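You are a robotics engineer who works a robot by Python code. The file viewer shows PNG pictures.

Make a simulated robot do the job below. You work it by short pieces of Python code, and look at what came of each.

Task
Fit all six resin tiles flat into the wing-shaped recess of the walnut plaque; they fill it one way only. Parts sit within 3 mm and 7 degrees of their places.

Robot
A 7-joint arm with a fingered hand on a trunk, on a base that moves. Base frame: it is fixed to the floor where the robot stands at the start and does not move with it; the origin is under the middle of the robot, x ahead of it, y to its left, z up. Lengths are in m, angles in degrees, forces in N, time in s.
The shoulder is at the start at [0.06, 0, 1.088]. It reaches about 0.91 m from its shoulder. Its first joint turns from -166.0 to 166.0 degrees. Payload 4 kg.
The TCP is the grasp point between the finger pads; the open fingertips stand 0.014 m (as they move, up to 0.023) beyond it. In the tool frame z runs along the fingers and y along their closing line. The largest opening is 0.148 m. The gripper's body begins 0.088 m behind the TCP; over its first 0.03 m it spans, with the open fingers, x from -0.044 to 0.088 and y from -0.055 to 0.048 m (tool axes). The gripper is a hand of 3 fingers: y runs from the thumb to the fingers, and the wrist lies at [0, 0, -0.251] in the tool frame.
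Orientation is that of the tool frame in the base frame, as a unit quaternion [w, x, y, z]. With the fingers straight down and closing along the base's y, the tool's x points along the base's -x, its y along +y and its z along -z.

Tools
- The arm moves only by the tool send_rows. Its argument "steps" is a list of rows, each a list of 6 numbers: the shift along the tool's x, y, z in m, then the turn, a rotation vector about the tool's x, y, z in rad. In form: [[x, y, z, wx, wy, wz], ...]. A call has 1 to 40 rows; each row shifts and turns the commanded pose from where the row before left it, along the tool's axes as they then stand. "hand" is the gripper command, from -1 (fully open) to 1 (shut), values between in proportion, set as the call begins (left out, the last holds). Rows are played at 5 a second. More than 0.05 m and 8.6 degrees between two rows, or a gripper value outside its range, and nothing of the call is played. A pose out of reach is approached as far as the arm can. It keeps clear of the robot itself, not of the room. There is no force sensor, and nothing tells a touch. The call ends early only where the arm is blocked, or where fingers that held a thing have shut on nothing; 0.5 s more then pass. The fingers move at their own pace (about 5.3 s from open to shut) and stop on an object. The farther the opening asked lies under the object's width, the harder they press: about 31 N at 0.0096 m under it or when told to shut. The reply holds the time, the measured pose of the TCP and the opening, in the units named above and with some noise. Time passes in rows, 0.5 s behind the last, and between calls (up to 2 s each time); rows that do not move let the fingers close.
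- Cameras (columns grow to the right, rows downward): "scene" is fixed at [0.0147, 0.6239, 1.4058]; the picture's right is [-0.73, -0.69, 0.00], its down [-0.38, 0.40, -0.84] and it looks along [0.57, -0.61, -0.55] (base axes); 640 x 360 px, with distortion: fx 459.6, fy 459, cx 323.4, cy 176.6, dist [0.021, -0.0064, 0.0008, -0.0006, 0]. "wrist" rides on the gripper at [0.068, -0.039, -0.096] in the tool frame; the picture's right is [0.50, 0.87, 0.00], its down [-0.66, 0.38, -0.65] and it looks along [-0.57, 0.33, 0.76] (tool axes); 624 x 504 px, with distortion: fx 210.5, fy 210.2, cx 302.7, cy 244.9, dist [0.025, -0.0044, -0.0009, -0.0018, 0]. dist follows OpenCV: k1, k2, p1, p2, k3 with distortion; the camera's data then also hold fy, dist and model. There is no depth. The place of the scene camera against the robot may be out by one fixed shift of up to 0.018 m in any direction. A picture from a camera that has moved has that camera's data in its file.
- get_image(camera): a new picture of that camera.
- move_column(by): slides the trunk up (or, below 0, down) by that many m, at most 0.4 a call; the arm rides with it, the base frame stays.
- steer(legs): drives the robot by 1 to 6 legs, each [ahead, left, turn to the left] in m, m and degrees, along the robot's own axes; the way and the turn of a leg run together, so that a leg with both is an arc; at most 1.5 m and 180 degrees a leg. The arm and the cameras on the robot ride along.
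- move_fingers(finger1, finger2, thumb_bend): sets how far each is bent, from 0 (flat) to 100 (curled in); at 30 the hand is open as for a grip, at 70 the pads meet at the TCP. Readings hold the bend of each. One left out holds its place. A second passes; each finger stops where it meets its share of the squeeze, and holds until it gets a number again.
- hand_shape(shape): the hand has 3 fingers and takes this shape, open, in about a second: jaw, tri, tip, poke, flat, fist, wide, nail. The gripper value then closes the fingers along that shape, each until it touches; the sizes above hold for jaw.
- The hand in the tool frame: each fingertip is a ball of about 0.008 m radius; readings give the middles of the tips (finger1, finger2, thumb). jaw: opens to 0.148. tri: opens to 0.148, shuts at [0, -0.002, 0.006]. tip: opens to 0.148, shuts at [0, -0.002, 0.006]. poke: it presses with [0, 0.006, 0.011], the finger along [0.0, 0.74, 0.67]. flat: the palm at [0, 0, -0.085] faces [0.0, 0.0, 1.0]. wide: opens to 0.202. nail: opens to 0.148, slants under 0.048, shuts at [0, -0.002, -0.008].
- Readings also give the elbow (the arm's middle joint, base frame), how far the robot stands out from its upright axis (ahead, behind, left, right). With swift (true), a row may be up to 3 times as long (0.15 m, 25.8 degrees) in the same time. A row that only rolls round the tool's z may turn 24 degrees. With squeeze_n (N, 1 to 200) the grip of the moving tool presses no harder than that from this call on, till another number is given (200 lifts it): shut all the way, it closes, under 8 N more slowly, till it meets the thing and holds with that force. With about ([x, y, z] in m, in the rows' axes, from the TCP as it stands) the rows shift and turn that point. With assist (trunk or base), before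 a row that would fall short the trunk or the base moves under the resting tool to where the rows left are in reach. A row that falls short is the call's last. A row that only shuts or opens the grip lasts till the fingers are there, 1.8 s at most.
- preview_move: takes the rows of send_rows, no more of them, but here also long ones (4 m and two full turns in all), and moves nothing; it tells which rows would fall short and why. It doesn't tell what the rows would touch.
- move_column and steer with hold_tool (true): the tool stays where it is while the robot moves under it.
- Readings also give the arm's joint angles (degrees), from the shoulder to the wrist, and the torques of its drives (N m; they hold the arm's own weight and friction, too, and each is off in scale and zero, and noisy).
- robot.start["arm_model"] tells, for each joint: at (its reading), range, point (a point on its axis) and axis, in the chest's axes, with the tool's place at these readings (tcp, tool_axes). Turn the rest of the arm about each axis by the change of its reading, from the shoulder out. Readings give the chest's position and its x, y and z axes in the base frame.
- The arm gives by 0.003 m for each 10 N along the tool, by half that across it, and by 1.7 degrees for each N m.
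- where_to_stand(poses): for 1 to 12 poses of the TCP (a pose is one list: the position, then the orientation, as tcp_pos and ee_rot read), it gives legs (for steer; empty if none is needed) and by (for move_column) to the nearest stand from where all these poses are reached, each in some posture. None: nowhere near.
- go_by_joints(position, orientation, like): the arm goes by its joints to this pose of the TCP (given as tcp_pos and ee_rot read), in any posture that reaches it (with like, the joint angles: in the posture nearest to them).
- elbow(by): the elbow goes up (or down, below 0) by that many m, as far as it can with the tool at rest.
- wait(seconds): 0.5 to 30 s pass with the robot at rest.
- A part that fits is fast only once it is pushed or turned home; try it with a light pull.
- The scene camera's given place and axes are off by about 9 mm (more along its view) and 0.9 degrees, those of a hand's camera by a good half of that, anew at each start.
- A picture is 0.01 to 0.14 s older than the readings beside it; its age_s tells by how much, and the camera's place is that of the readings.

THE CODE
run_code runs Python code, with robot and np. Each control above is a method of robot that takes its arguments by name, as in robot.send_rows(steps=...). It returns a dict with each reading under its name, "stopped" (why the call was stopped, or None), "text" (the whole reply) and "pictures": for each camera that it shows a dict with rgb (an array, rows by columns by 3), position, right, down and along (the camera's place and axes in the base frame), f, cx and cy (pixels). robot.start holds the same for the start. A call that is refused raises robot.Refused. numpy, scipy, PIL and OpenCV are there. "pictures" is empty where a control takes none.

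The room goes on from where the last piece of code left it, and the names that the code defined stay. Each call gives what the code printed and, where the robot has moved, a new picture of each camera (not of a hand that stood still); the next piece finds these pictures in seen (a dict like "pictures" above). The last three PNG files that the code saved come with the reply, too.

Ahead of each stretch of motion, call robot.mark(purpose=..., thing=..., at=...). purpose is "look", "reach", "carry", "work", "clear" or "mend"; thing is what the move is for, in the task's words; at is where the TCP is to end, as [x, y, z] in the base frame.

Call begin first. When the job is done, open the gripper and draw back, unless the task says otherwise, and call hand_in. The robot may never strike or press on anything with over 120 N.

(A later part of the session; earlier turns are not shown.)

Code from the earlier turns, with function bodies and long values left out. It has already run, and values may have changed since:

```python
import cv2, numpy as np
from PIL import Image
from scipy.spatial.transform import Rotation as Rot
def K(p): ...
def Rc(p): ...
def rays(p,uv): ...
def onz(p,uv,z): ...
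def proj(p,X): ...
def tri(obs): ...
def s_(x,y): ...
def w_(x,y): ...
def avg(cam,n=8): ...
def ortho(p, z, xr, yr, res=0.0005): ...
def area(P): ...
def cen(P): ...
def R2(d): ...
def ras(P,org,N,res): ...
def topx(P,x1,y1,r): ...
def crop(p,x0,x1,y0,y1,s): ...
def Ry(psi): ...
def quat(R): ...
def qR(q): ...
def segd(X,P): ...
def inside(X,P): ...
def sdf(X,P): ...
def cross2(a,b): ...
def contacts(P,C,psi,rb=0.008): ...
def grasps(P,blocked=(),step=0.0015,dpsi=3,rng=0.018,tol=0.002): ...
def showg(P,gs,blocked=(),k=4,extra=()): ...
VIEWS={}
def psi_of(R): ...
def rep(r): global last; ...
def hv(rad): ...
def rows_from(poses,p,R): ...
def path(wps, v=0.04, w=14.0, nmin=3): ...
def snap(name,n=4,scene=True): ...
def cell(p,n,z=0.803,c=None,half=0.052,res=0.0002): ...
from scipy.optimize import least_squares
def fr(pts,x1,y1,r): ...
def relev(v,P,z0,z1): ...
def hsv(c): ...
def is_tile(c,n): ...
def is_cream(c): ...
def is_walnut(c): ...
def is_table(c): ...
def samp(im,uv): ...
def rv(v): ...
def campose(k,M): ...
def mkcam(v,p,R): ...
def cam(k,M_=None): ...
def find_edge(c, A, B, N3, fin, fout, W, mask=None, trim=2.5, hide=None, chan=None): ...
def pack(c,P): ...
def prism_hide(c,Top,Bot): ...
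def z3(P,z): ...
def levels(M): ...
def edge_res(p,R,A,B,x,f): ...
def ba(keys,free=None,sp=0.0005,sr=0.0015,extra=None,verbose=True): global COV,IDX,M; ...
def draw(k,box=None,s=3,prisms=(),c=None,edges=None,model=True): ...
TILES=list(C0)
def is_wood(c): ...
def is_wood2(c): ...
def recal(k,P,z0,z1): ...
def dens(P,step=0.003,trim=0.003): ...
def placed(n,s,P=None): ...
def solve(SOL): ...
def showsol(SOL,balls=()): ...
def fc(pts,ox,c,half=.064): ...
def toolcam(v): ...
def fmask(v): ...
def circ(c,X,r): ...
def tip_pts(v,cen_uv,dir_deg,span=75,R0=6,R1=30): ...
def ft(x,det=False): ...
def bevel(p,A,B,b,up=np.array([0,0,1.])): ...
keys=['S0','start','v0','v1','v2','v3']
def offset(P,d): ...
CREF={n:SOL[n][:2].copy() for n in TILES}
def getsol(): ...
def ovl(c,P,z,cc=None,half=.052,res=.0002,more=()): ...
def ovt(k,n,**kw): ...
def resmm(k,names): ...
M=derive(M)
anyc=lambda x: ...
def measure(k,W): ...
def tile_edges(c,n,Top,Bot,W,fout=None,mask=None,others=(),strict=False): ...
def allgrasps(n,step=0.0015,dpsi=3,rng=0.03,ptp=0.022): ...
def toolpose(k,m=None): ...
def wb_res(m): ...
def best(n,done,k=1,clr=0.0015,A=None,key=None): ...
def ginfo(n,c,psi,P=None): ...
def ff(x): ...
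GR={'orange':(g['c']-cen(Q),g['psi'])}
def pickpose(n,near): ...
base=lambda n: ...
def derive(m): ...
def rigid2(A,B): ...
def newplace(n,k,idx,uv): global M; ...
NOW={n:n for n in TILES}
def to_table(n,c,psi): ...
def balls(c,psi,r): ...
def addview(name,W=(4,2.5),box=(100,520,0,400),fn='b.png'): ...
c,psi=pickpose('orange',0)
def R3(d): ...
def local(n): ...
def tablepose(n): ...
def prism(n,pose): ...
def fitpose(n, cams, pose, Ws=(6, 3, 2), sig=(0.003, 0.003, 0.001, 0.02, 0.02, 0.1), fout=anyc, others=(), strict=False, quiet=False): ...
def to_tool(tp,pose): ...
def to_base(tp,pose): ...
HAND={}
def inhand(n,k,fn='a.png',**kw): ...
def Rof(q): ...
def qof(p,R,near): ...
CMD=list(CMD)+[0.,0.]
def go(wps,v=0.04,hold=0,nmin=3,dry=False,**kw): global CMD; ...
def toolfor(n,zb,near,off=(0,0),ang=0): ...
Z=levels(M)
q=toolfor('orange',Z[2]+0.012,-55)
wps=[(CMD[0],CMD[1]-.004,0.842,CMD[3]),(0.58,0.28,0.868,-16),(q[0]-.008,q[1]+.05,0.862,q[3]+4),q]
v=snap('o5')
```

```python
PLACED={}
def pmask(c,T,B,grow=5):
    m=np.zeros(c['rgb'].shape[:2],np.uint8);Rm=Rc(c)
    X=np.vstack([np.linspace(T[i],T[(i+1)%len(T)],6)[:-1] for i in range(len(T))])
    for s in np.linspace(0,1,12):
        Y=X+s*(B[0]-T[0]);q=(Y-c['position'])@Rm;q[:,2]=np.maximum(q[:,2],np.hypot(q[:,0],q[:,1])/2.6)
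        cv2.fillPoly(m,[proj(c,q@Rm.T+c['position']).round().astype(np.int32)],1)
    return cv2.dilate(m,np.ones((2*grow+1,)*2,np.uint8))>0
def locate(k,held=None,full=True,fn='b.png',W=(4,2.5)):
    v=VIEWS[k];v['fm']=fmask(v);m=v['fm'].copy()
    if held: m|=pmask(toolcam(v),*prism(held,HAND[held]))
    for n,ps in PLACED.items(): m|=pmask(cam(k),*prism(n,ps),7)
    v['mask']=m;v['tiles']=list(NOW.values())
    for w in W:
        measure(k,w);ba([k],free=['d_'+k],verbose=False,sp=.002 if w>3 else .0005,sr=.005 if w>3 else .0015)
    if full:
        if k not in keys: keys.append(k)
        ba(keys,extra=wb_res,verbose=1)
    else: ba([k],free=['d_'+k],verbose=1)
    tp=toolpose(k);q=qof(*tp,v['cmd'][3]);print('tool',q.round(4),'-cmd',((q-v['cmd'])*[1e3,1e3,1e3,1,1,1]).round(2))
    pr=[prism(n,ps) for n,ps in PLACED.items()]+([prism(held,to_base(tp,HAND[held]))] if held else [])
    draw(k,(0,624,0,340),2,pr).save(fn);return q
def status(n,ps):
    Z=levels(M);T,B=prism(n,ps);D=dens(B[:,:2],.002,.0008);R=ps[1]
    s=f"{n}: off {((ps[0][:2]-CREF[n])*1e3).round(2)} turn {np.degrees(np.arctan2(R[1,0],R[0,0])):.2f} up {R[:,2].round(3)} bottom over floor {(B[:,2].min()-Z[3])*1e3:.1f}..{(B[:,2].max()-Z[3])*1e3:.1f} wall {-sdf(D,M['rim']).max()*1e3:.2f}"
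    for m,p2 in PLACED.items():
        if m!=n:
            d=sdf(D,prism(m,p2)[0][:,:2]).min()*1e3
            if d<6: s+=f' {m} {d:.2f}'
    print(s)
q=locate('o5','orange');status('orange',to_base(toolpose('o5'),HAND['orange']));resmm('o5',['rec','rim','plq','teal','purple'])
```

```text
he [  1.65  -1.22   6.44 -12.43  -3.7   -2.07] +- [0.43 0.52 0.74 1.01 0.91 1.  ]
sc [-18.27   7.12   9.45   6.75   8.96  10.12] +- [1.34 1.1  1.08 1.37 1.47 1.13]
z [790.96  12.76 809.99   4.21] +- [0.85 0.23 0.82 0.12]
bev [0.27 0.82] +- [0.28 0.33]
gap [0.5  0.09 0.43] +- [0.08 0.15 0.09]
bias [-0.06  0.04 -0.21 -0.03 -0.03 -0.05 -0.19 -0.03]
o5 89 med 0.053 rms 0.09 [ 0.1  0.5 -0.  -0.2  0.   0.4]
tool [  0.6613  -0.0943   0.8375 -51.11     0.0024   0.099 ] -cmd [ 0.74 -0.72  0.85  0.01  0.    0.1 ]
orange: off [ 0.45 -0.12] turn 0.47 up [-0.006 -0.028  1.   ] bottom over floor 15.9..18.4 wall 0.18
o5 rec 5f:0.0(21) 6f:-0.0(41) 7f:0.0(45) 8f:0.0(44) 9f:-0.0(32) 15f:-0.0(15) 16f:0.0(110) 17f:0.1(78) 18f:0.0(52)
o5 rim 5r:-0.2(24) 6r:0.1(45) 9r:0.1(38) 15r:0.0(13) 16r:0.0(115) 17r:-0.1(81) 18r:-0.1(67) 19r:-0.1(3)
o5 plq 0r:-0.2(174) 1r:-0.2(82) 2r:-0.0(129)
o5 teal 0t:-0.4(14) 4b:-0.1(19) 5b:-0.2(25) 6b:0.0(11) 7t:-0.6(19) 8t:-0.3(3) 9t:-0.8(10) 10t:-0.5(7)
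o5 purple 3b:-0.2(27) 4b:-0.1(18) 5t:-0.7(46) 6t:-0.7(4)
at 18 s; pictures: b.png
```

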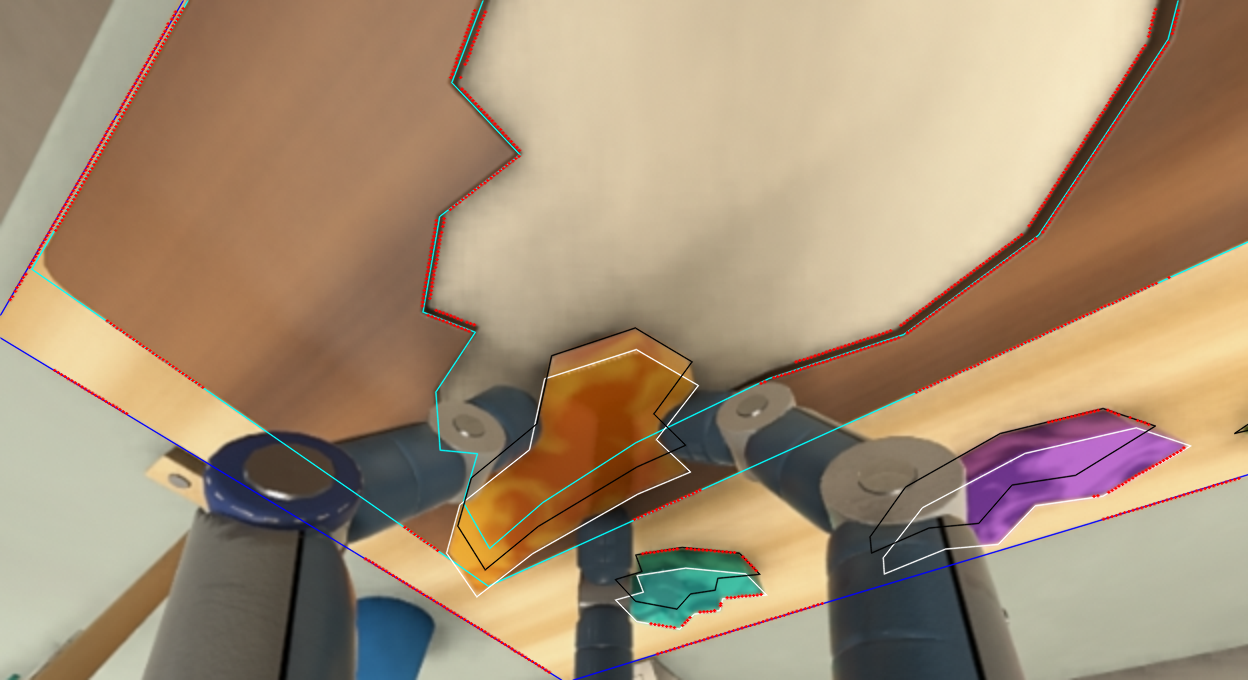

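```python
def correct(n,k,dz,off=(0,0),ang=0,gain=1.,level=0.):
    # command that brings the held tile from where view k shows it to its place, dz lower
    tp=toolpose(k);p,R=to_base(tp,HAND[n]);a=np.degrees(np.arctan2(R[1,0],R[0,0]))
    dR=R3((ang-a)*gain)@rv(level*np.cross(R[:,2],[0,0,1.]));p2=np.r_[p[:2]+gain*(CREF[n]+off-p[:2]),p[2]+dz]
    q1=qof(*tp,CMD[3]);q2=qof(p2+dR@(tp[0]-p),dR@tp[1],CMD[3]);return np.array(CMD)+q2-q1
def check(n,k,full=False):
    v=snap(k);v['mask']=fmask(v);inhand(n,k,Ws=(4,2),sig=(1e-3,1e-3,.5e-3,.01,.01,.03));locate(k,n,full);status(n,to_base(toolpose(k),HAND[n]))
go([correct('orange','o5',-0.0103)],v=0.006)
check('orange','o6',True)
```

```text
rows 3 cmd [0.6602, -0.0934, 0.8263, -51.5845, 0.0008, -0.0]
t 19.3 stop None tcp [0.6601, -0.0939, 0.8256] psi -51.59 z [-0.0009 -0.0018 -1.    ] w 0.0388 bend [61.0, 61.0, 59.0] 
 tips [[0.0214, 0.0126, 0.0053], [-0.0214, 0.0127, 0.0057], [0.0005, -0.0261, 0.0062]] 
 q [17.2, 41.8, 4.2, 101.7, -4.9, 36.7, -48.4] tau [0.08, -15.69, 0.69, -4.22, -0.01, 0.0, -0.06] chest [0.1409, 0.0203, 1.0882]
orange change mm/deg [ 0.29  0.17 -0.18 -0.08 -0.    0.06] +- [0.14 0.08 0.18 0.2  0.49 0.08] n 16 med 0.05 max 0.11
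 tips: off the side [5.4 6.4 4.8] height [8.4 8.7 8.7] tile up in tool [-0.0162 -0.0226 -0.9996]
he [  1.63  -1.37   6.37 -12.37  -3.52  -2.29] +- [0.42 0.51 0.72 0.95 0.87 0.95]
sc [-18.     7.11   9.12   6.71   8.84   9.93] +- [1.32 1.09 1.05 1.36 1.45 1.1 ]
z [790.79  12.83 809.83   4.17] +- [0.83 0.21 0.81 0.09]
bev [0.27 0.89] +- [0.27 0.32]
gap [0.49 0.07 0.56] +- [0.08 0.15 0.07]
bias [-0.06  0.07 -0.23 -0.11 -0.04 -0.04 -0.19 -0.06]
o6 85 med 0.049 rms 0.18 [-0.5  0.7  0.1  0.3  0.   0.6]
tool [  0.6611  -0.0939   0.8265 -51.6262  -0.0607   0.0475] -cmd [ 0.85 -0.52  0.15 -0.04 -0.06  0.05]
orange: off [0.4  0.36] turn 0.01 up [-0.007 -0.026  1.   ] bottom over floor 5.0..7.2 wall 0.58
at 19 s; pictures: scene, wrist, a.png, b.png
```

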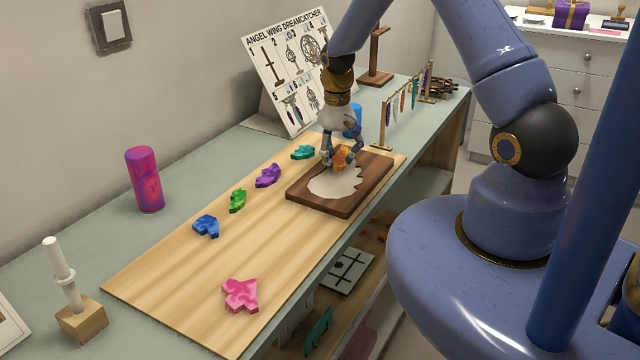

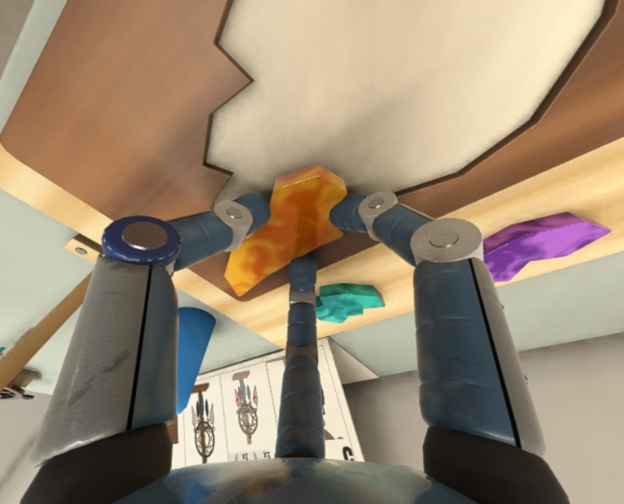

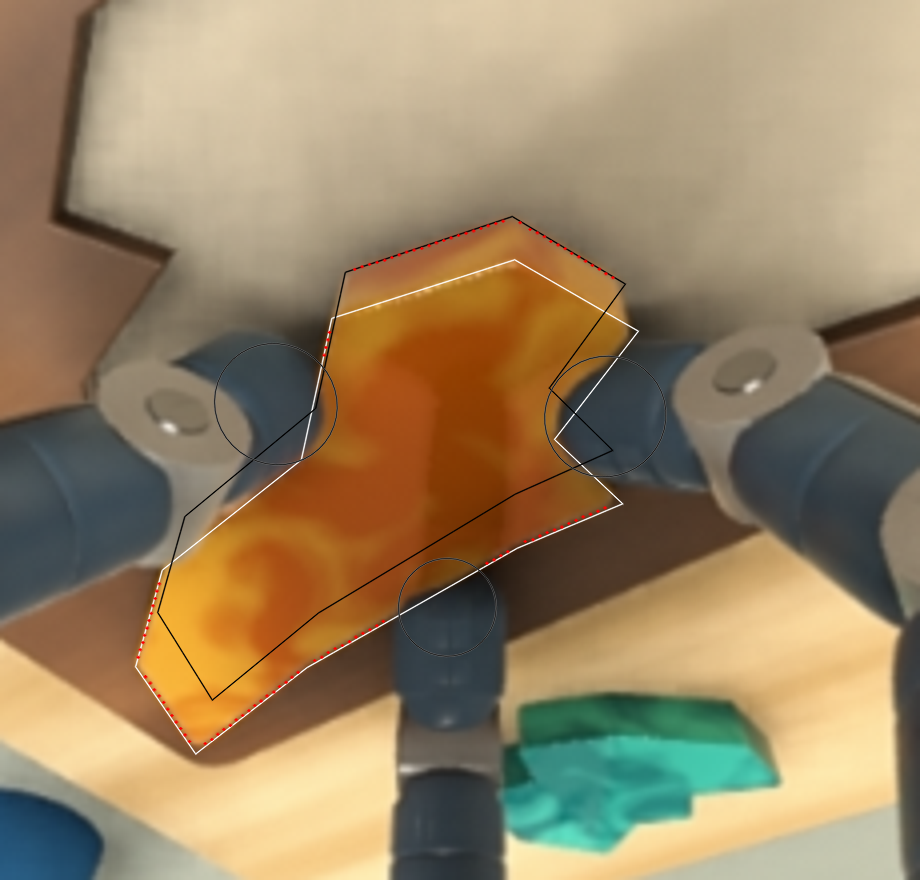

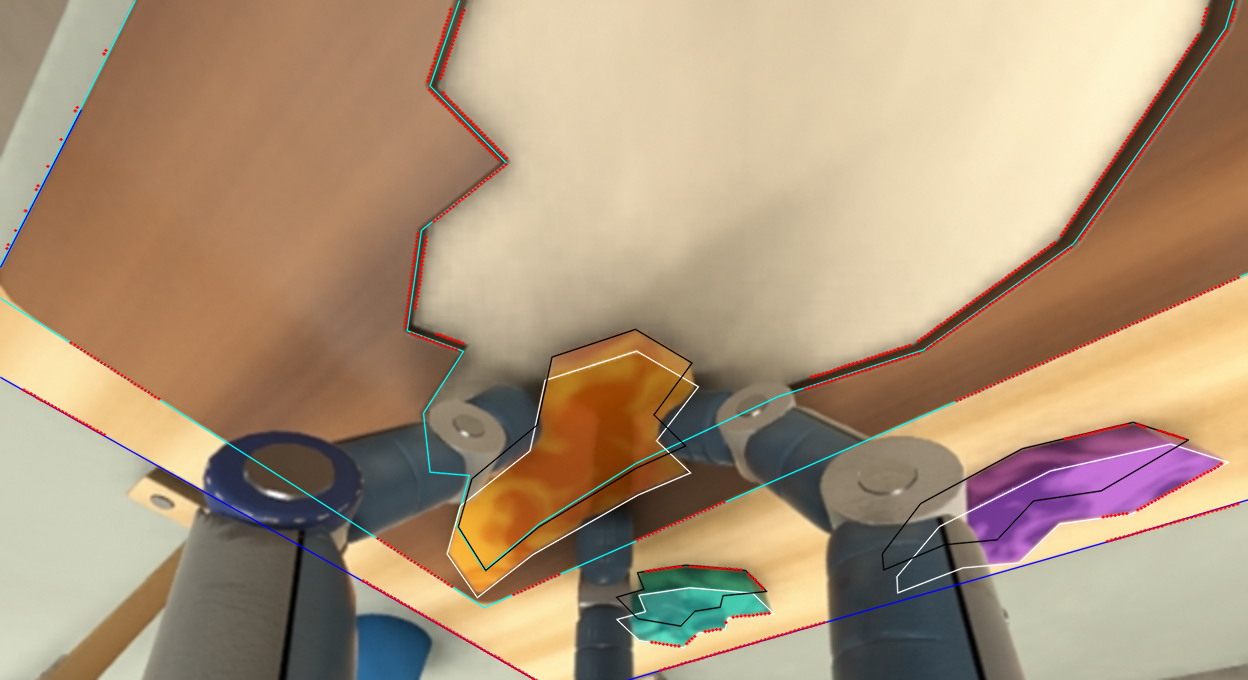

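```python
go([correct('orange','o6',-0.004)],v=0.003,nmin=2)
check('orange','o7')
```

```text
rows 2 cmd [0.6598, -0.0937, 0.8223, -51.5974, 0.0008, -0.0]
t 20.2 stop None tcp [0.6599, -0.0919, 0.8223] psi -51.59 z [ 0.0009 -0.0027 -1.    ] w 0.0379 bend [61.0, 61.0, 59.0] 
 tips [[0.0214, 0.0126, 0.0053], [-0.0215, 0.0122, 0.0047], [0.0002, -0.0283, 0.0066]] 
 q [17.1, 42.1, 4.2, 101.8, -4.9, 36.1, -48.3] tau [0.08, -15.14, 0.39, -3.02, -0.05, 0.02, 0.0] chest [0.1407, 0.0204, 1.0883]
orange change mm/deg [-0.48 -0.11 -0.59  0.27  0.1  -0.57] +- [0.14 0.08 0.17 0.19 0.47 0.08] n 17 med 0.05 max 0.22
 tips: off the side [5.7 6.5 6.7] height [ 8.7 10.2  8.9] tile up in tool [-0.0209 -0.0243 -0.9995]
bias [-0.06  0.07 -0.23 -0.11 -0.04 -0.04 -0.19 -0.06]
o7 79 med 0.062 rms 0.25 [0.2 0.1 0.3 0.9 0.2 0.2]
tool [  0.6611  -0.0935   0.824  -51.6131  -0.0952  -0.091 ] -cmd [ 1.24  0.24  1.73 -0.02 -0.1  -0.09]
orange: off [-0.04  0.66] turn -0.54 up [-0.008 -0.03   1.   ] bottom over floor 1.8..4.4 wall 0.68
at 20 s; pictures: scene, wrist, a.png, b.png
```

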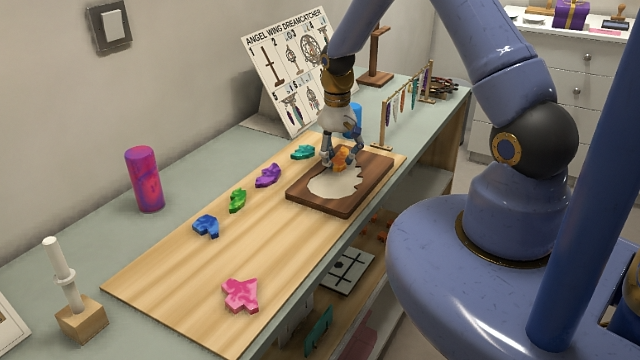

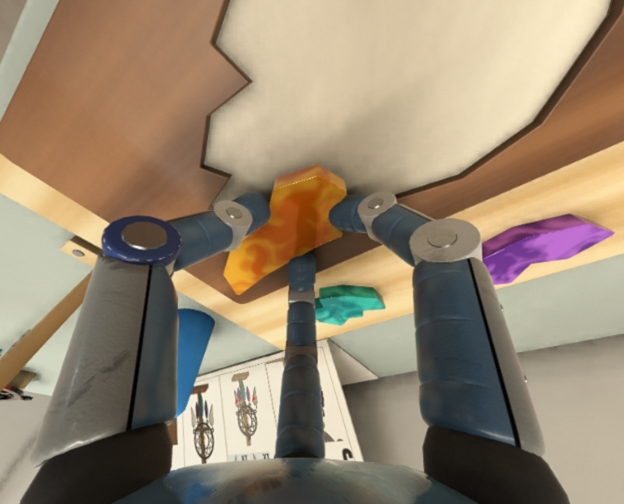

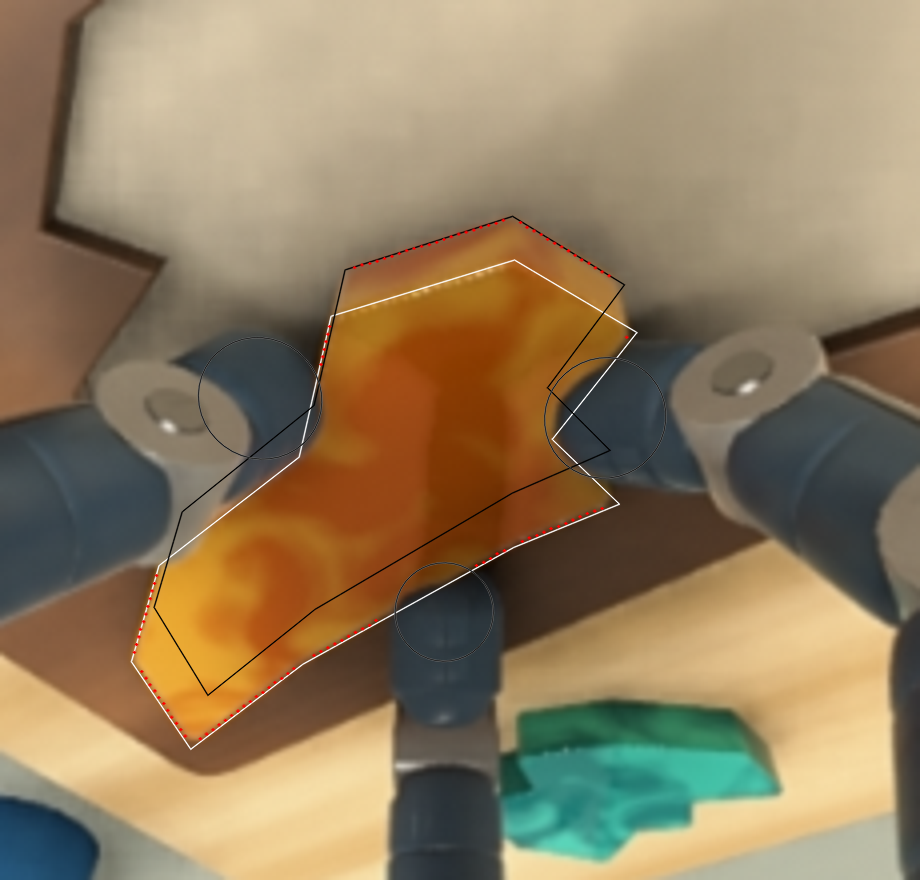

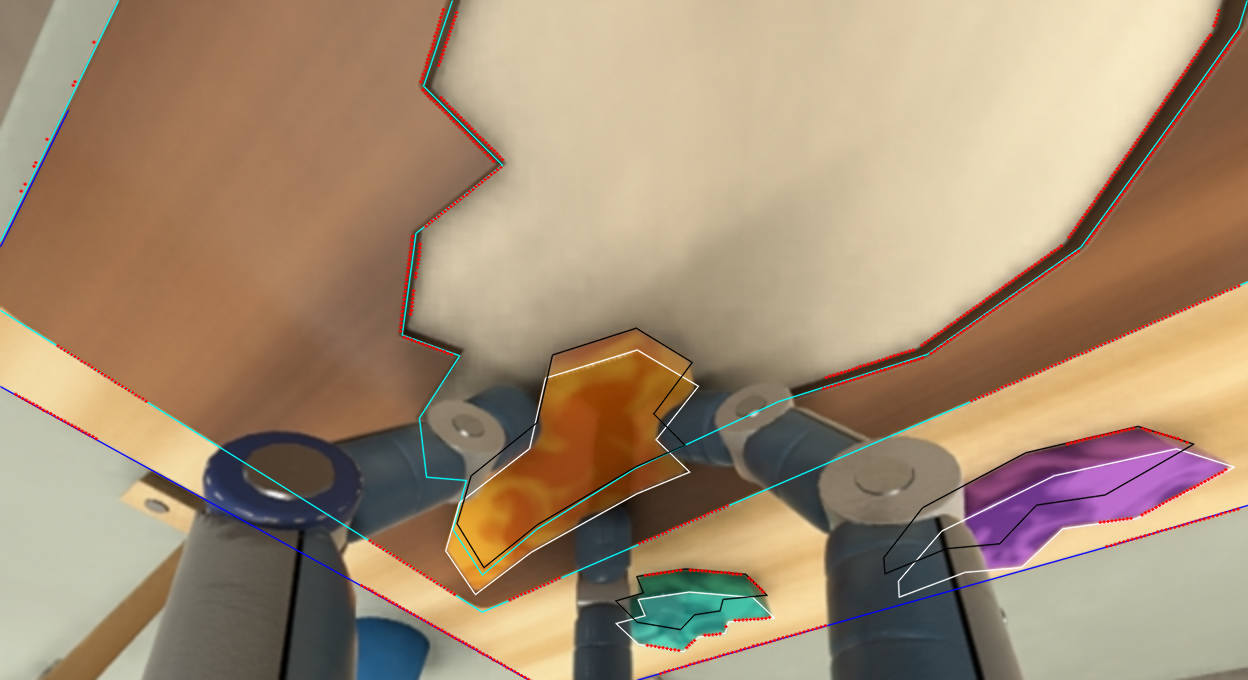

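```python
def seated(n,k,pose=None,fn='a.png',free=False):
    v=VIEWS[k];Z=levels(M);c=cam(k);pose=pose or PLACED.get(n) or (np.r_[CREF[n],Z[3]],np.eye(3))
    oth=[prism(m,p) for m,p in PLACED.items() if m!=n]
    ps,E=fitpose(n,[(c,v['fm'])],pose,Ws=(5,3,2),sig=(2e-3,2e-3,3e-3,.05,.05,.05),others=oth);status(n,ps)
    draw(k,(170,440,90,330),4,[prism(n,ps)],c=c,edges=E[0],model=False).save(fn)
    R=ps[1];flat=(np.r_[ps[0][:2],Z[3]],R3(np.degrees(np.arctan2(R[1,0],R[0,0]))))
    pf,E=fitpose(n,[(c,v['fm'])],flat,Ws=(3,2),sig=(2e-3,2e-3,1e-6,1e-6,1e-6,.05),others=oth);status(n,pf);PLACED[n]=pf;return ps
robot.mark(purpose='clear',thing='orange resin tile',at=[float(CMD[0]),float(CMD[1]),0.85])
q=np.array(CMD);q[2]+=0.0014
go([q],nmin=1,hold=1,hand=hv(0.035))
snap('o8');PLACED['orange']=(np.r_[CREF['orange'],levels(M)[3]],np.eye(3));locate('o8',None,False);seated('orange','o8');
```

```text
rows 2 cmd [0.6598, -0.0937, 0.8237, -51.5974, 0.0008, -0.0]
t 21.1 stop None tcp [0.6599, -0.092, 0.8228] psi -51.59 z [-0.0009 -0.0018 -1.    ] w 0.0494 bend [58.0, 58.0, 56.0] 
 tips [[0.0272, 0.015, 0.005], [-0.0259, 0.0138, 0.0042], [-0.0001, -0.0332, 0.0062]] 
 q [17.1, 42.1, 4.2, 101.8, -4.9, 36.4, -48.3] tau [-0.2, -15.68, 0.47, -3.93, 0.01, 0.07, -0.03] chest [0.1408, 0.0203, 1.0882]
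bias [-0.06  0.07 -0.23 -0.11 -0.04 -0.04 -0.19 -0.06]
o8 77 med 0.054 rms 0.19 [ 1.8 -0.8  1.5 -0.2 -0.9  0.1]
tool [  0.6611  -0.0935   0.8245 -51.6165  -0.0707   0.0202] -cmd [ 1.24  0.23  0.78 -0.02 -0.07  0.02]
orange change mm/deg [-0.43  0.71  0.4   0.47 -1.09 -0.23] +- [0.17 0.07 0.2  0.27 0.7  0.08] n 20 med 0.08 max 0.38
orange: off [-0.43  0.71] turn -0.23 up [-0.019 -0.008  1.   ] bottom over floor -0.1..0.8 wall 1.18
orange change mm/deg [ 0.01 -0.21  0.   -0.   -0.   -0.04] +- [0.05 0.06 0.   0.   0.   0.08] n 20 med 0.2 max 0.6
orange: off [-0.42  0.51] turn -0.28 up [-0.  0.  1.] bottom over floor 0.0..0.0 wall 1.01
at 21 s; pictures: scene, wrist, b.png, a.png
```

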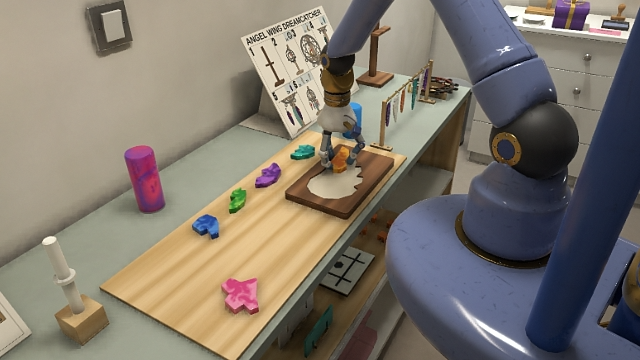

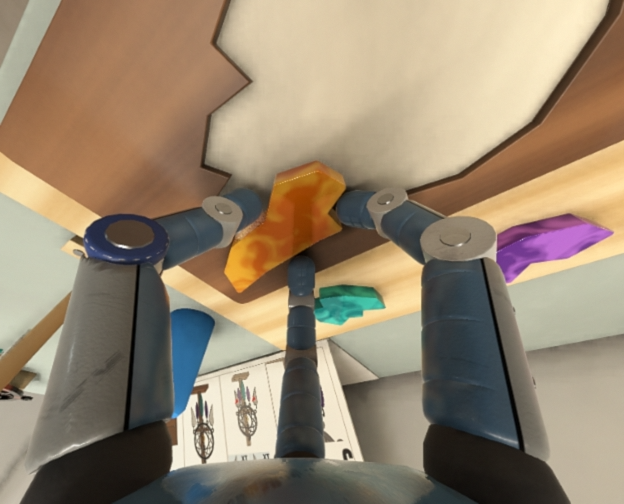

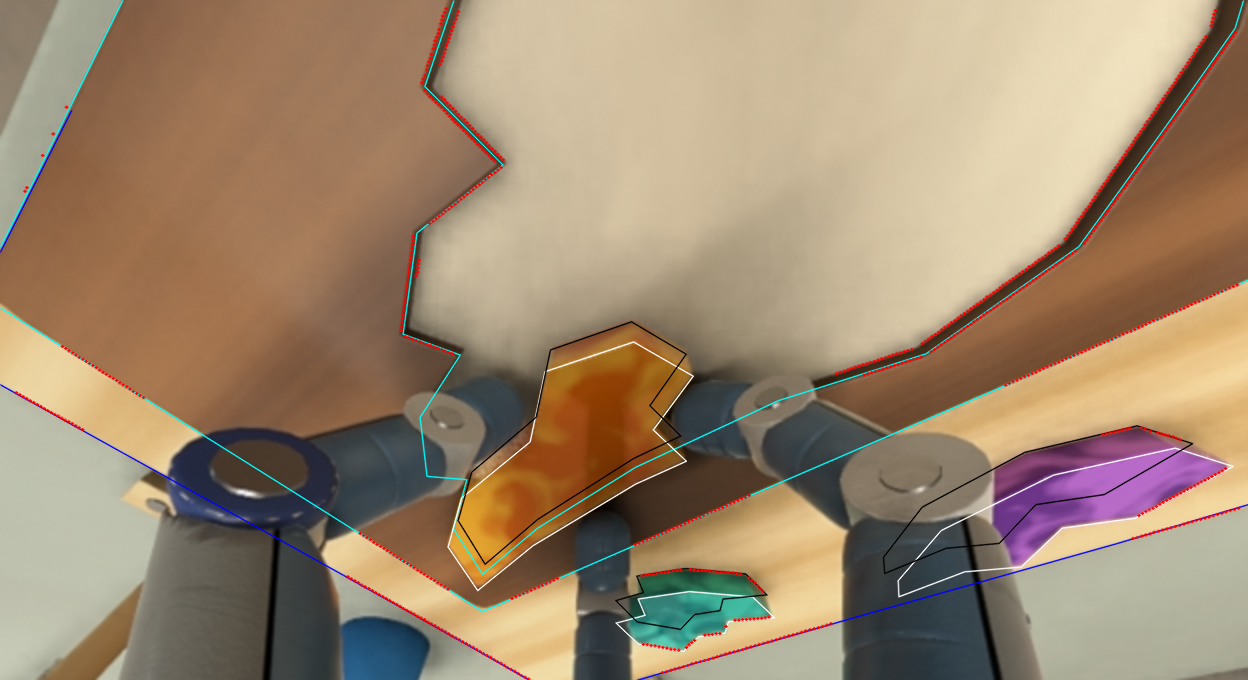

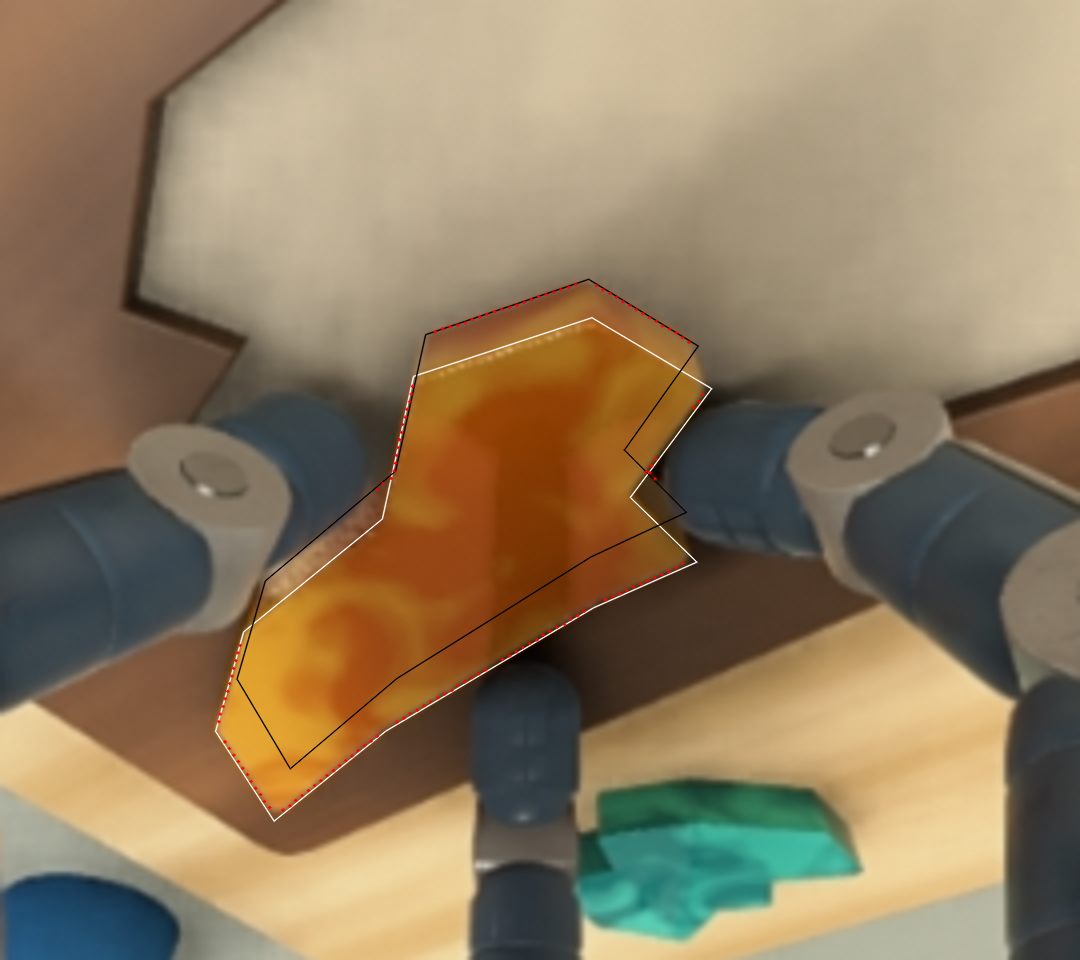

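```python
AG={n:allgrasps(n,step=0.001 if n in('green','teal') else .0015,dpsi=3) for n in TILES if n!='orange'}
rows=[];CAND={}
for n,done in[('green',['orange']),('teal',['orange','green']),('blue',['orange','green','teal']),('purple',['blue'])]:
    print(n);CAND[n]=best(n,done,4,clr=0.001,key=lambda d:d['cost']-1200*max(0,.006-d['com'])+600*np.ptp(d['r']));rows.append(showg(M['Q_'+n],CAND[n],[M['Q_'+b] for b in done],extra=[M['rim']]))
Image.fromarray(np.vstack(rows)).save('a.png')
print({n:round(M['p_'+n][2]*1e3,1) for n in TILES})
```

```text
green
92.7 [ 0.6044 -0.1074] 30 [17.3 30.3 27.7] [ 8. -2. 16.] -12.3 1.4
98.6 [ 0.6044 -0.0984] 24 [19.  22.7 35. ] [14.  4. 22.] -12.4 3.0
108.4 [ 0.6034 -0.0934] 9 [20.4 20.1 41.3] [ 13.  19. -20.] -12.9 1.1
144.2 [ 0.5984 -0.0894] 114 [31.5 14.  22. ] [-41. -13.  34.] -21.8 1.2
teal
57.6 [ 0.5832 -0.0702] 3 [27.2 42.1 28. ] [15.  7. 23.] 2.0 1.0
70.9 [ 0.5752 -0.0642] 15 [17.2 38.3 35.3] [ 3. 17. 11.] -6.7 1.0
66.5 [ 0.5872 -0.0632] 102 [39.2 30.5 38.7] [  1. -25.  28.] 7.0 8.2
69.2 [ 0.5972 -0.0652] 99 [35.4 29.1 32.4] [ 47. -55.  31.] 10.7 1.2
blue
46.2 [ 0.5844 -0.0323] 69 [33.7 39.1 39.7] [ 42. -11.  -5.] 11.3 1.6
37.2 [ 0.5784 -0.0218] 60 [37.7 28.2 49.7] [-22.  -2.   4.] 14.8 2.7
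48.9 [ 0.5784 -0.0188] 90 [40.1 29.6 35.3] [ 21. -32.  37.] 9.1 1.5
45.5 [ 0.5769 -0.0353] 75 [25.8 43.5 45.8] [ 36. -17. -11.] 9.4 1.2
purple
60.6 [0.6317 0.0182] 93 [28.9 29.6 28.3] [ -5. -29.  25.] -9.6 7.9
42.8 [0.6062 0.0197] 12 [36.2 31.1 33. ] [-31.  22.  32.] 5.0 1.9
57.0 [0.5897 0.0137] 39 [38.1 30.2 35.3] [-29.  25.   5.] -6.8 1.6
48.4 [0.5987 0.0152] 39 [47.1 29.3 30.1] [-29.  25.   5.] 0.5 2.3
{'orange': np.float64(310.0), 'pink': np.float64(132.8), 'blue': np.float64(165.8), 'green': np.float64(189.3), 'purple': np.float64(245.6), 'teal': np.float64(249.0)}
at 21 s; pictures: a.png
```

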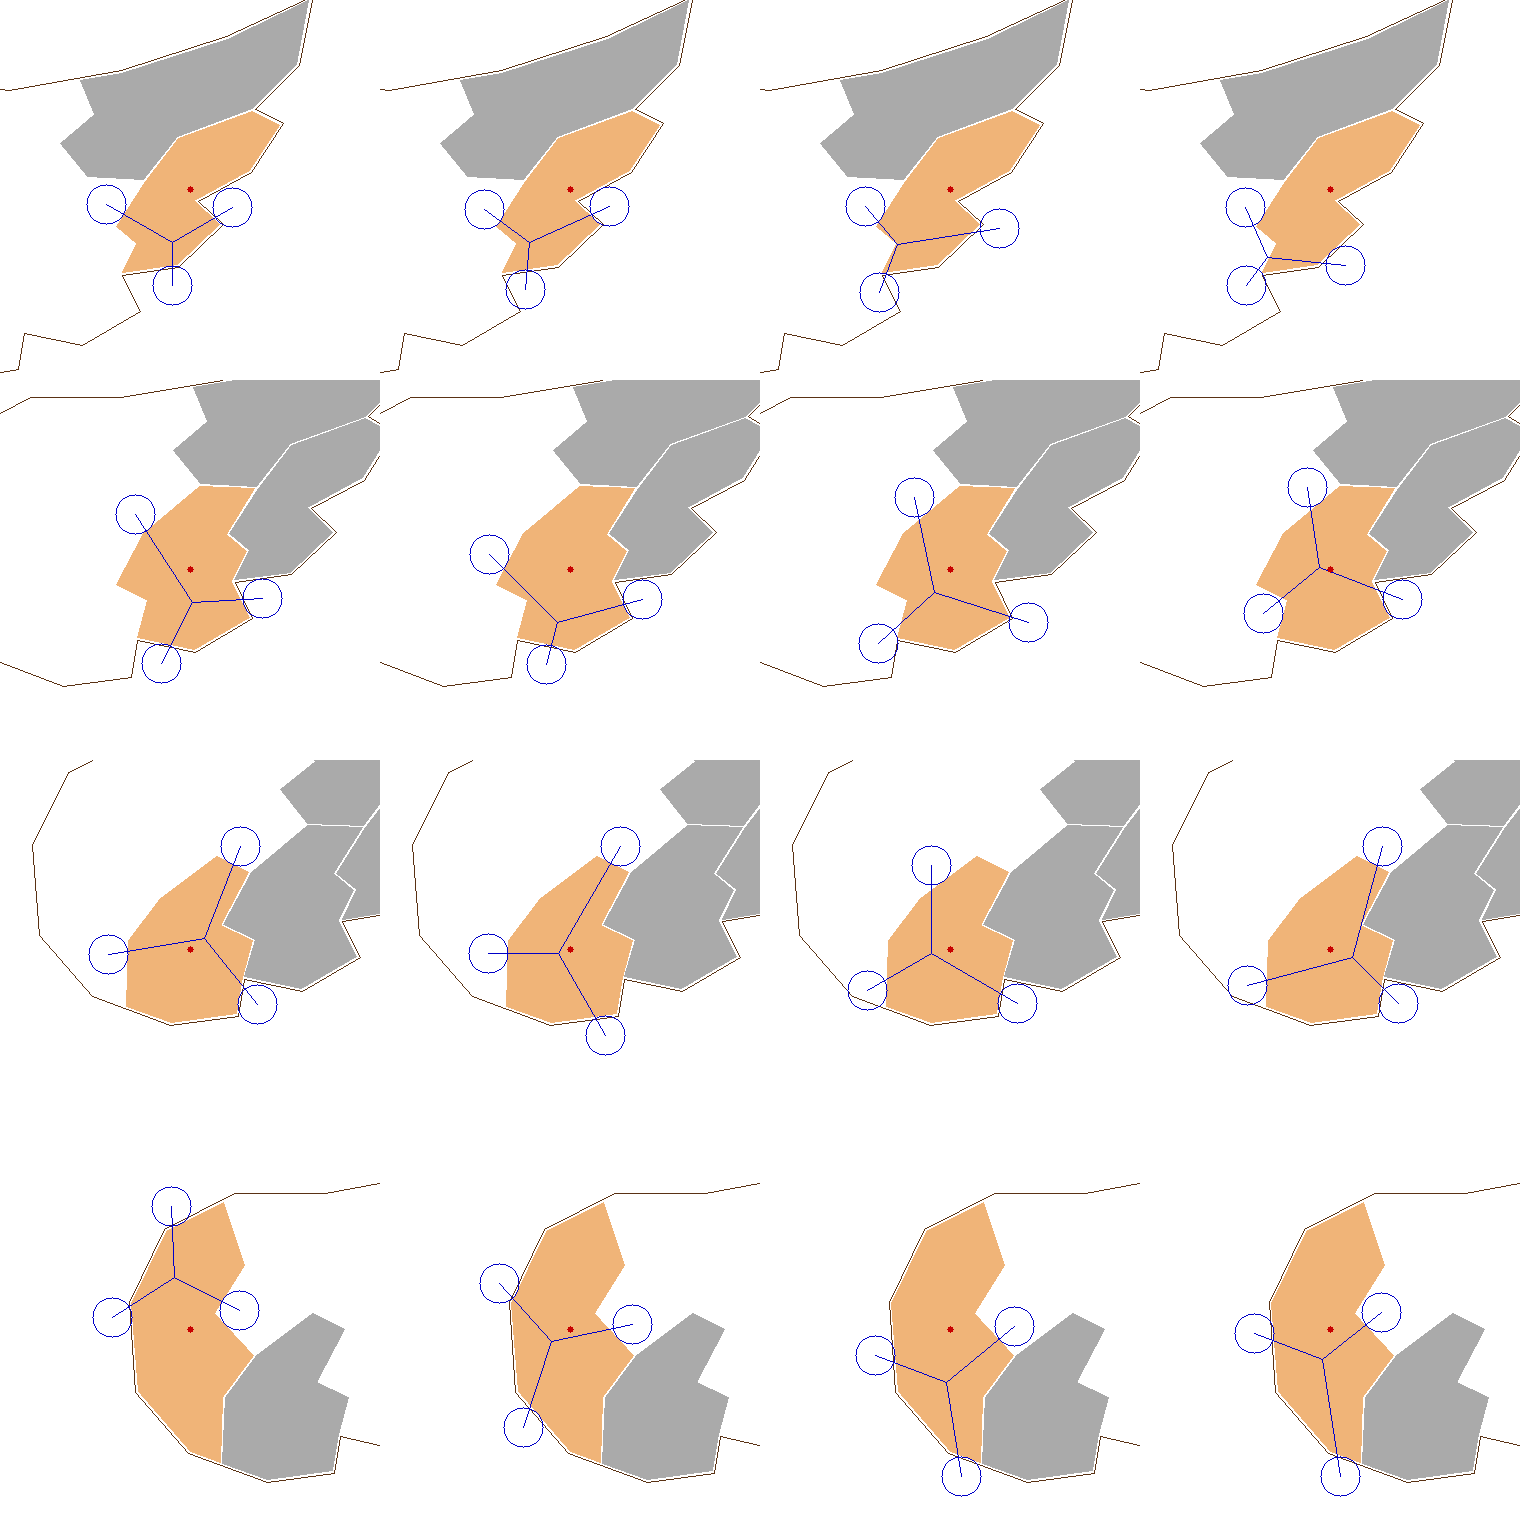

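```python
g=ginfo('green',[0.6040,-0.1015],-215.);print(g['r'],g['ang'],sdf(g['X'],prism('orange',PLACED['orange'])[0][:,:2])-.008)
Image.fromarray(showg(M['Q_green'],[g],[M['Q_orange']],k=1)).save('a.png')
GR['green']=(g['c']-cen(M['Q_green']),g['psi']);GG={'green':g}
c,psi=pickpose('green',-50);print(c,psi)
def addview(k,n):
    snap(k);locate(k);resmm(k,[NOW[n]]);print('pick',pickpose(n,CMD[3]))
robot.mark(purpose='reach',thing='green resin tile',at=[*map(float,c),0.808])
go([(CMD[0],CMD[1],0.848,CMD[3]),((CMD[0]+c[0])/2,(CMD[1]+c[1])/2,0.862,(CMD[3]+psi)/2),(c[0]-.003,c[1]-.012,0.846,psi),(c[0],c[1],0.828,psi)])
addview('g1','green')
```

```text
[0.03270385 0.01808692 0.02556641] [21.29062613 13.05450147  2.73254774] [0.02647416 0.03561722 0.00335484]
0 [ 0.604  -0.1015] -215.0 [32.7 18.1 25.6] [21. 13.  3.] -12.6 0.0
[0.75382079 0.13730363] -44.28324248354443
rows 12 cmd [0.7538, 0.1373, 0.828, -44.2832, 0.0, 0.0]
t 23.9 stop None tcp [0.7517, 0.1384, 0.827] psi -44.2 z [-0.0011  0.0026 -1.    ] w 0.0538 bend [55.0, 55.0, 56.0] 
 tips [[0.0301, 0.0184, 0.0056], [-0.0293, 0.0173, 0.0057], [-0.0003, -0.0349, 0.0061]] 
 q [-8.8, 53.6, 5.1, 76.5, -5.3, 50.1, -30.5] tau [0.03, -18.87, 0.75, -4.52, 0.05, -0.04, -0.05] chest [0.1408, 0.0204, 1.0878]
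he [  1.64  -1.22   6.44 -11.96  -3.77  -2.26] +- [0.41 0.51 0.72 0.9  0.82 0.92]
sc [-18.01   7.05   9.25   6.7    8.81  10.13] +- [1.31 1.08 1.04 1.35 1.44 1.1 ]
z [790.74  12.93 809.8    4.15] +- [0.82 0.19 0.8  0.08]
bev [0.53 0.84] +- [0.25 0.31]
gap [0.37 0.23 0.57] +- [0.06 0.13 0.07]
bias [-0.11  0.04 -0.31 -0.14 -0.06 -0.05 -0.23 -0.08]
g1 61 med 0.066 rms 0.26 [ 0.3  0.1 -0.4 -1.1  0.6  1. ]
tool [  0.7533   0.137    0.8285 -44.1962   0.0958   0.0345] -cmd [-0.53 -0.25  0.51  0.09  0.1   0.03]
g1 green 0t:-0.4(27) 1b:0.1(4) 2t:-0.5(12) 3b:-0.1(18) 4b:-0.2(32) 5b:-0.1(60) 7t:-0.4(45) 8t:-0.4(37) 9b:-0.4(6) 10t:-0.3(28)
pick (array([0.75396387, 0.13712335]), np.float64(-44.21586853799488))
at 24 s; pictures: scene, wrist, a.png, b.png
```

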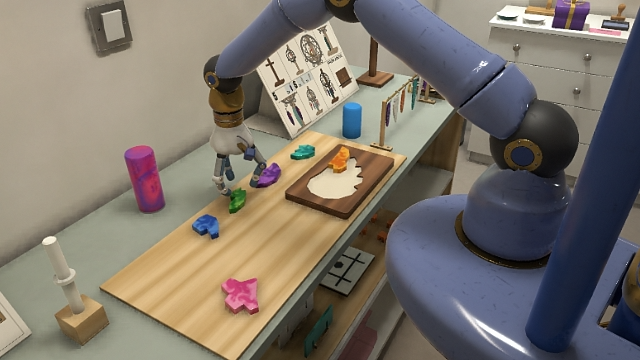

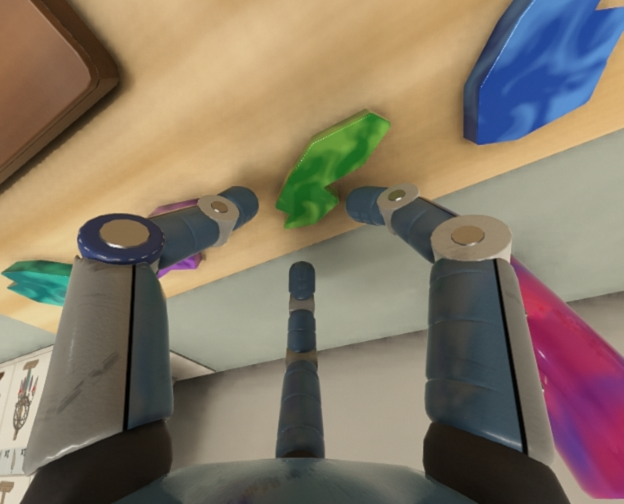

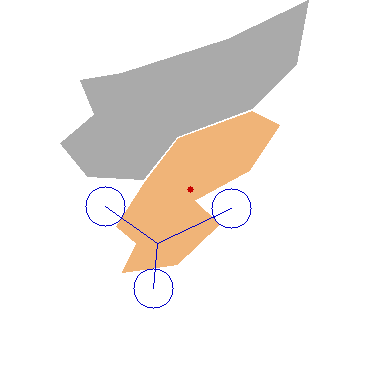

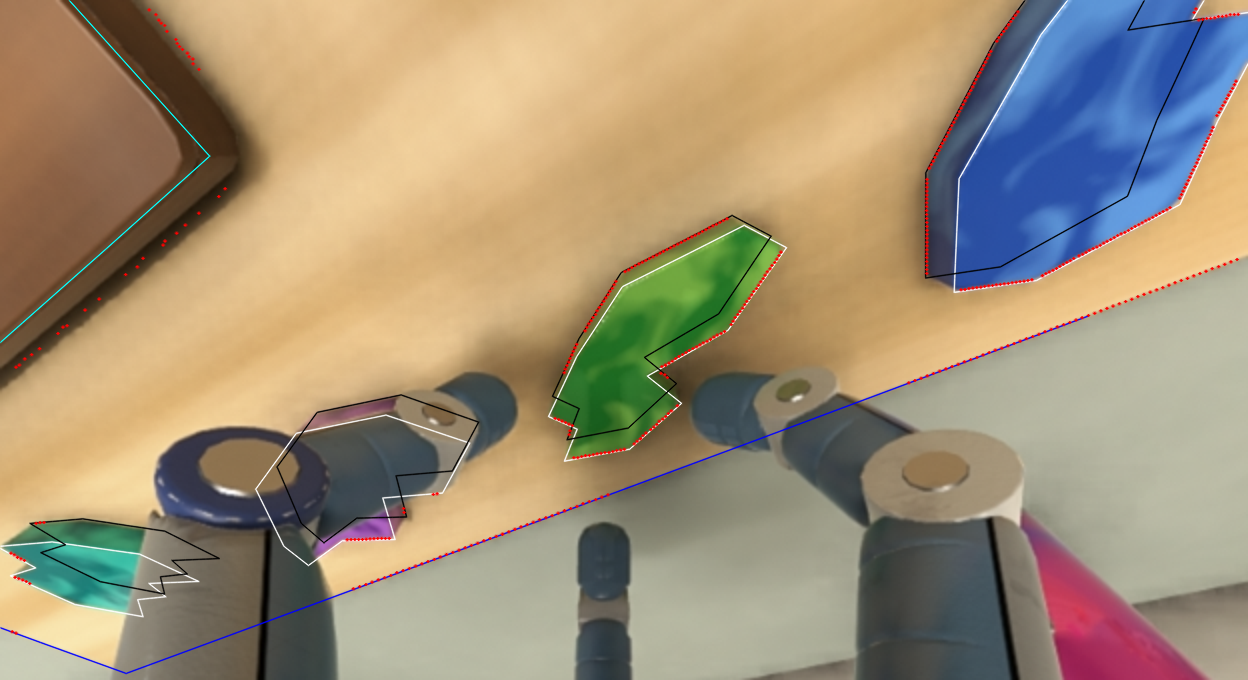

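```python
def levels(M): z=M['z'];return {0:z[0],1:z[0]+z[1],2:z[2],3:z[2]-z[3],4:z[2]-z[4]}
M['z']=np.r_[M['z'][:4],0.0005]
_measure=measure
def fixobs(v):
    v['edges']=[(n,i,4 if n=='plq' else lv,P) for n,i,lv,P in v['edges'] if not(n=='plq' and lv==0)]
    v['obs']=[(n,i,4 if n=='plq' else lv,x,w*(.4 if n=='plq' and lv!=4 else 1)) for n,i,lv,x,w in v['obs'] if not(n=='plq' and lv==0)]
def measure(k,W): _measure(k,W);fixobs(VIEWS[k])
for k in keys: measure(k,1.2 if k in('S0','start','v0') else 2)
ba(keys,extra=wb_res);print(pickpose('green',-50),toolpose('g1')[0])
bend=lambda r:float(30+(0.082-r)/0.00185)
g=ginfo('green',GR['green'][0]+cen(M['Q_green']),GR['green'][1]);GG['green']=g
def fingers(r): return rep(robot.move_fingers(finger1=bend(r[0]),finger2=bend(r[1]),thumb_bend=bend(r[2])))
print(g['r']+.005);fingers(g['r']+[.006,.005,.005]);
```

```text
he [  1.46  -1.3    6.57 -11.45  -4.07  -2.09] +- [0.42 0.54 0.75 0.97 0.83 0.93]
sc [-18.2    6.74   9.2    6.41   9.22   9.5 ] +- [1.32 1.12 1.11 1.4  1.45 1.17]
z [790.5   12.85 809.75   4.11   0.33] +- [0.87 0.2  0.84 0.08 0.53]
bev [0.48 0.75] +- [0.27 0.31]
gap [0.37 0.16 0.66] +- [0.07 0.13 0.07]
bias [-0.1   0.09 -0.02 -0.2  -0.06 -0.01 -0.   -0.08]
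S0 96 med 0.023 rms 0.07 [0.]
start 45 med 0.041 rms 0.05 [ 1.   0.6  0.2 -0.4  1.   1.1]
v0 90 med 0.046 rms 0.08 [ 0.4  0.2  0.   0.7 -0.5  0.4]
v1 113 med 0.062 rms 0.11 [-0.2 -1.1 -0.4  1.3 -0.4 -0.7]
v2 113 med 0.063 rms 0.14 [ 0.7 -0.5  0.3 -2.8 -0.  -0.7]
v3 53 med 0.053 rms 0.16 [-0.6  0.5  0.4  0.2 -0.  -0.9]
o1 42 med 0.061 rms 0.33 [-0.2  0.2  0.1  1.   1.2 -0.2]
o2 55 med 0.048 rms 0.09 [ 0.6 -0.4  0.4 -0.3 -0.  -0.1]
o3 47 med 0.058 rms 0.13 [-0.5 -0.  -0.4 -0.6  1.1  0.5]
o5 92 med 0.041 rms 0.07 [ 0.1  0.2  0.  -0.2  0.1 -0. ]
o6 84 med 0.044 rms 0.18 [-0.6  0.7  0.2  0.4  0.2  0.3]
g1 52 med 0.065 rms 0.13 [ 0.2  0.1 -0.6 -1.  -0.1  1.3]
(array([0.75387446, 0.13683822]), np.float64(-44.30012322165874)) [0.7532921  0.1370213  0.82841106]
[0.03765698 0.02317715 0.03063967]
t 24.9 stop None tcp [0.7517, 0.1383, 0.8273] psi -44.2 z [-0.0011  0.0026 -1.    ] w 0.0469 bend [53.0, 60.0, 57.0] 
 tips [[0.0347, 0.0195, 0.0075], [-0.022, 0.0133, 0.0059], [-0.0002, -0.0319, 0.0053]] 
 q [-8.7, 53.6, 5.1, 76.5, -5.2, 50.0, -30.6] tau [-0.37, -18.6, 0.73, -4.66, -0.02, 0.02, -0.01] chest [0.1408, 0.0204, 1.0878]
at 25 s; pictures: scene, wrist
```

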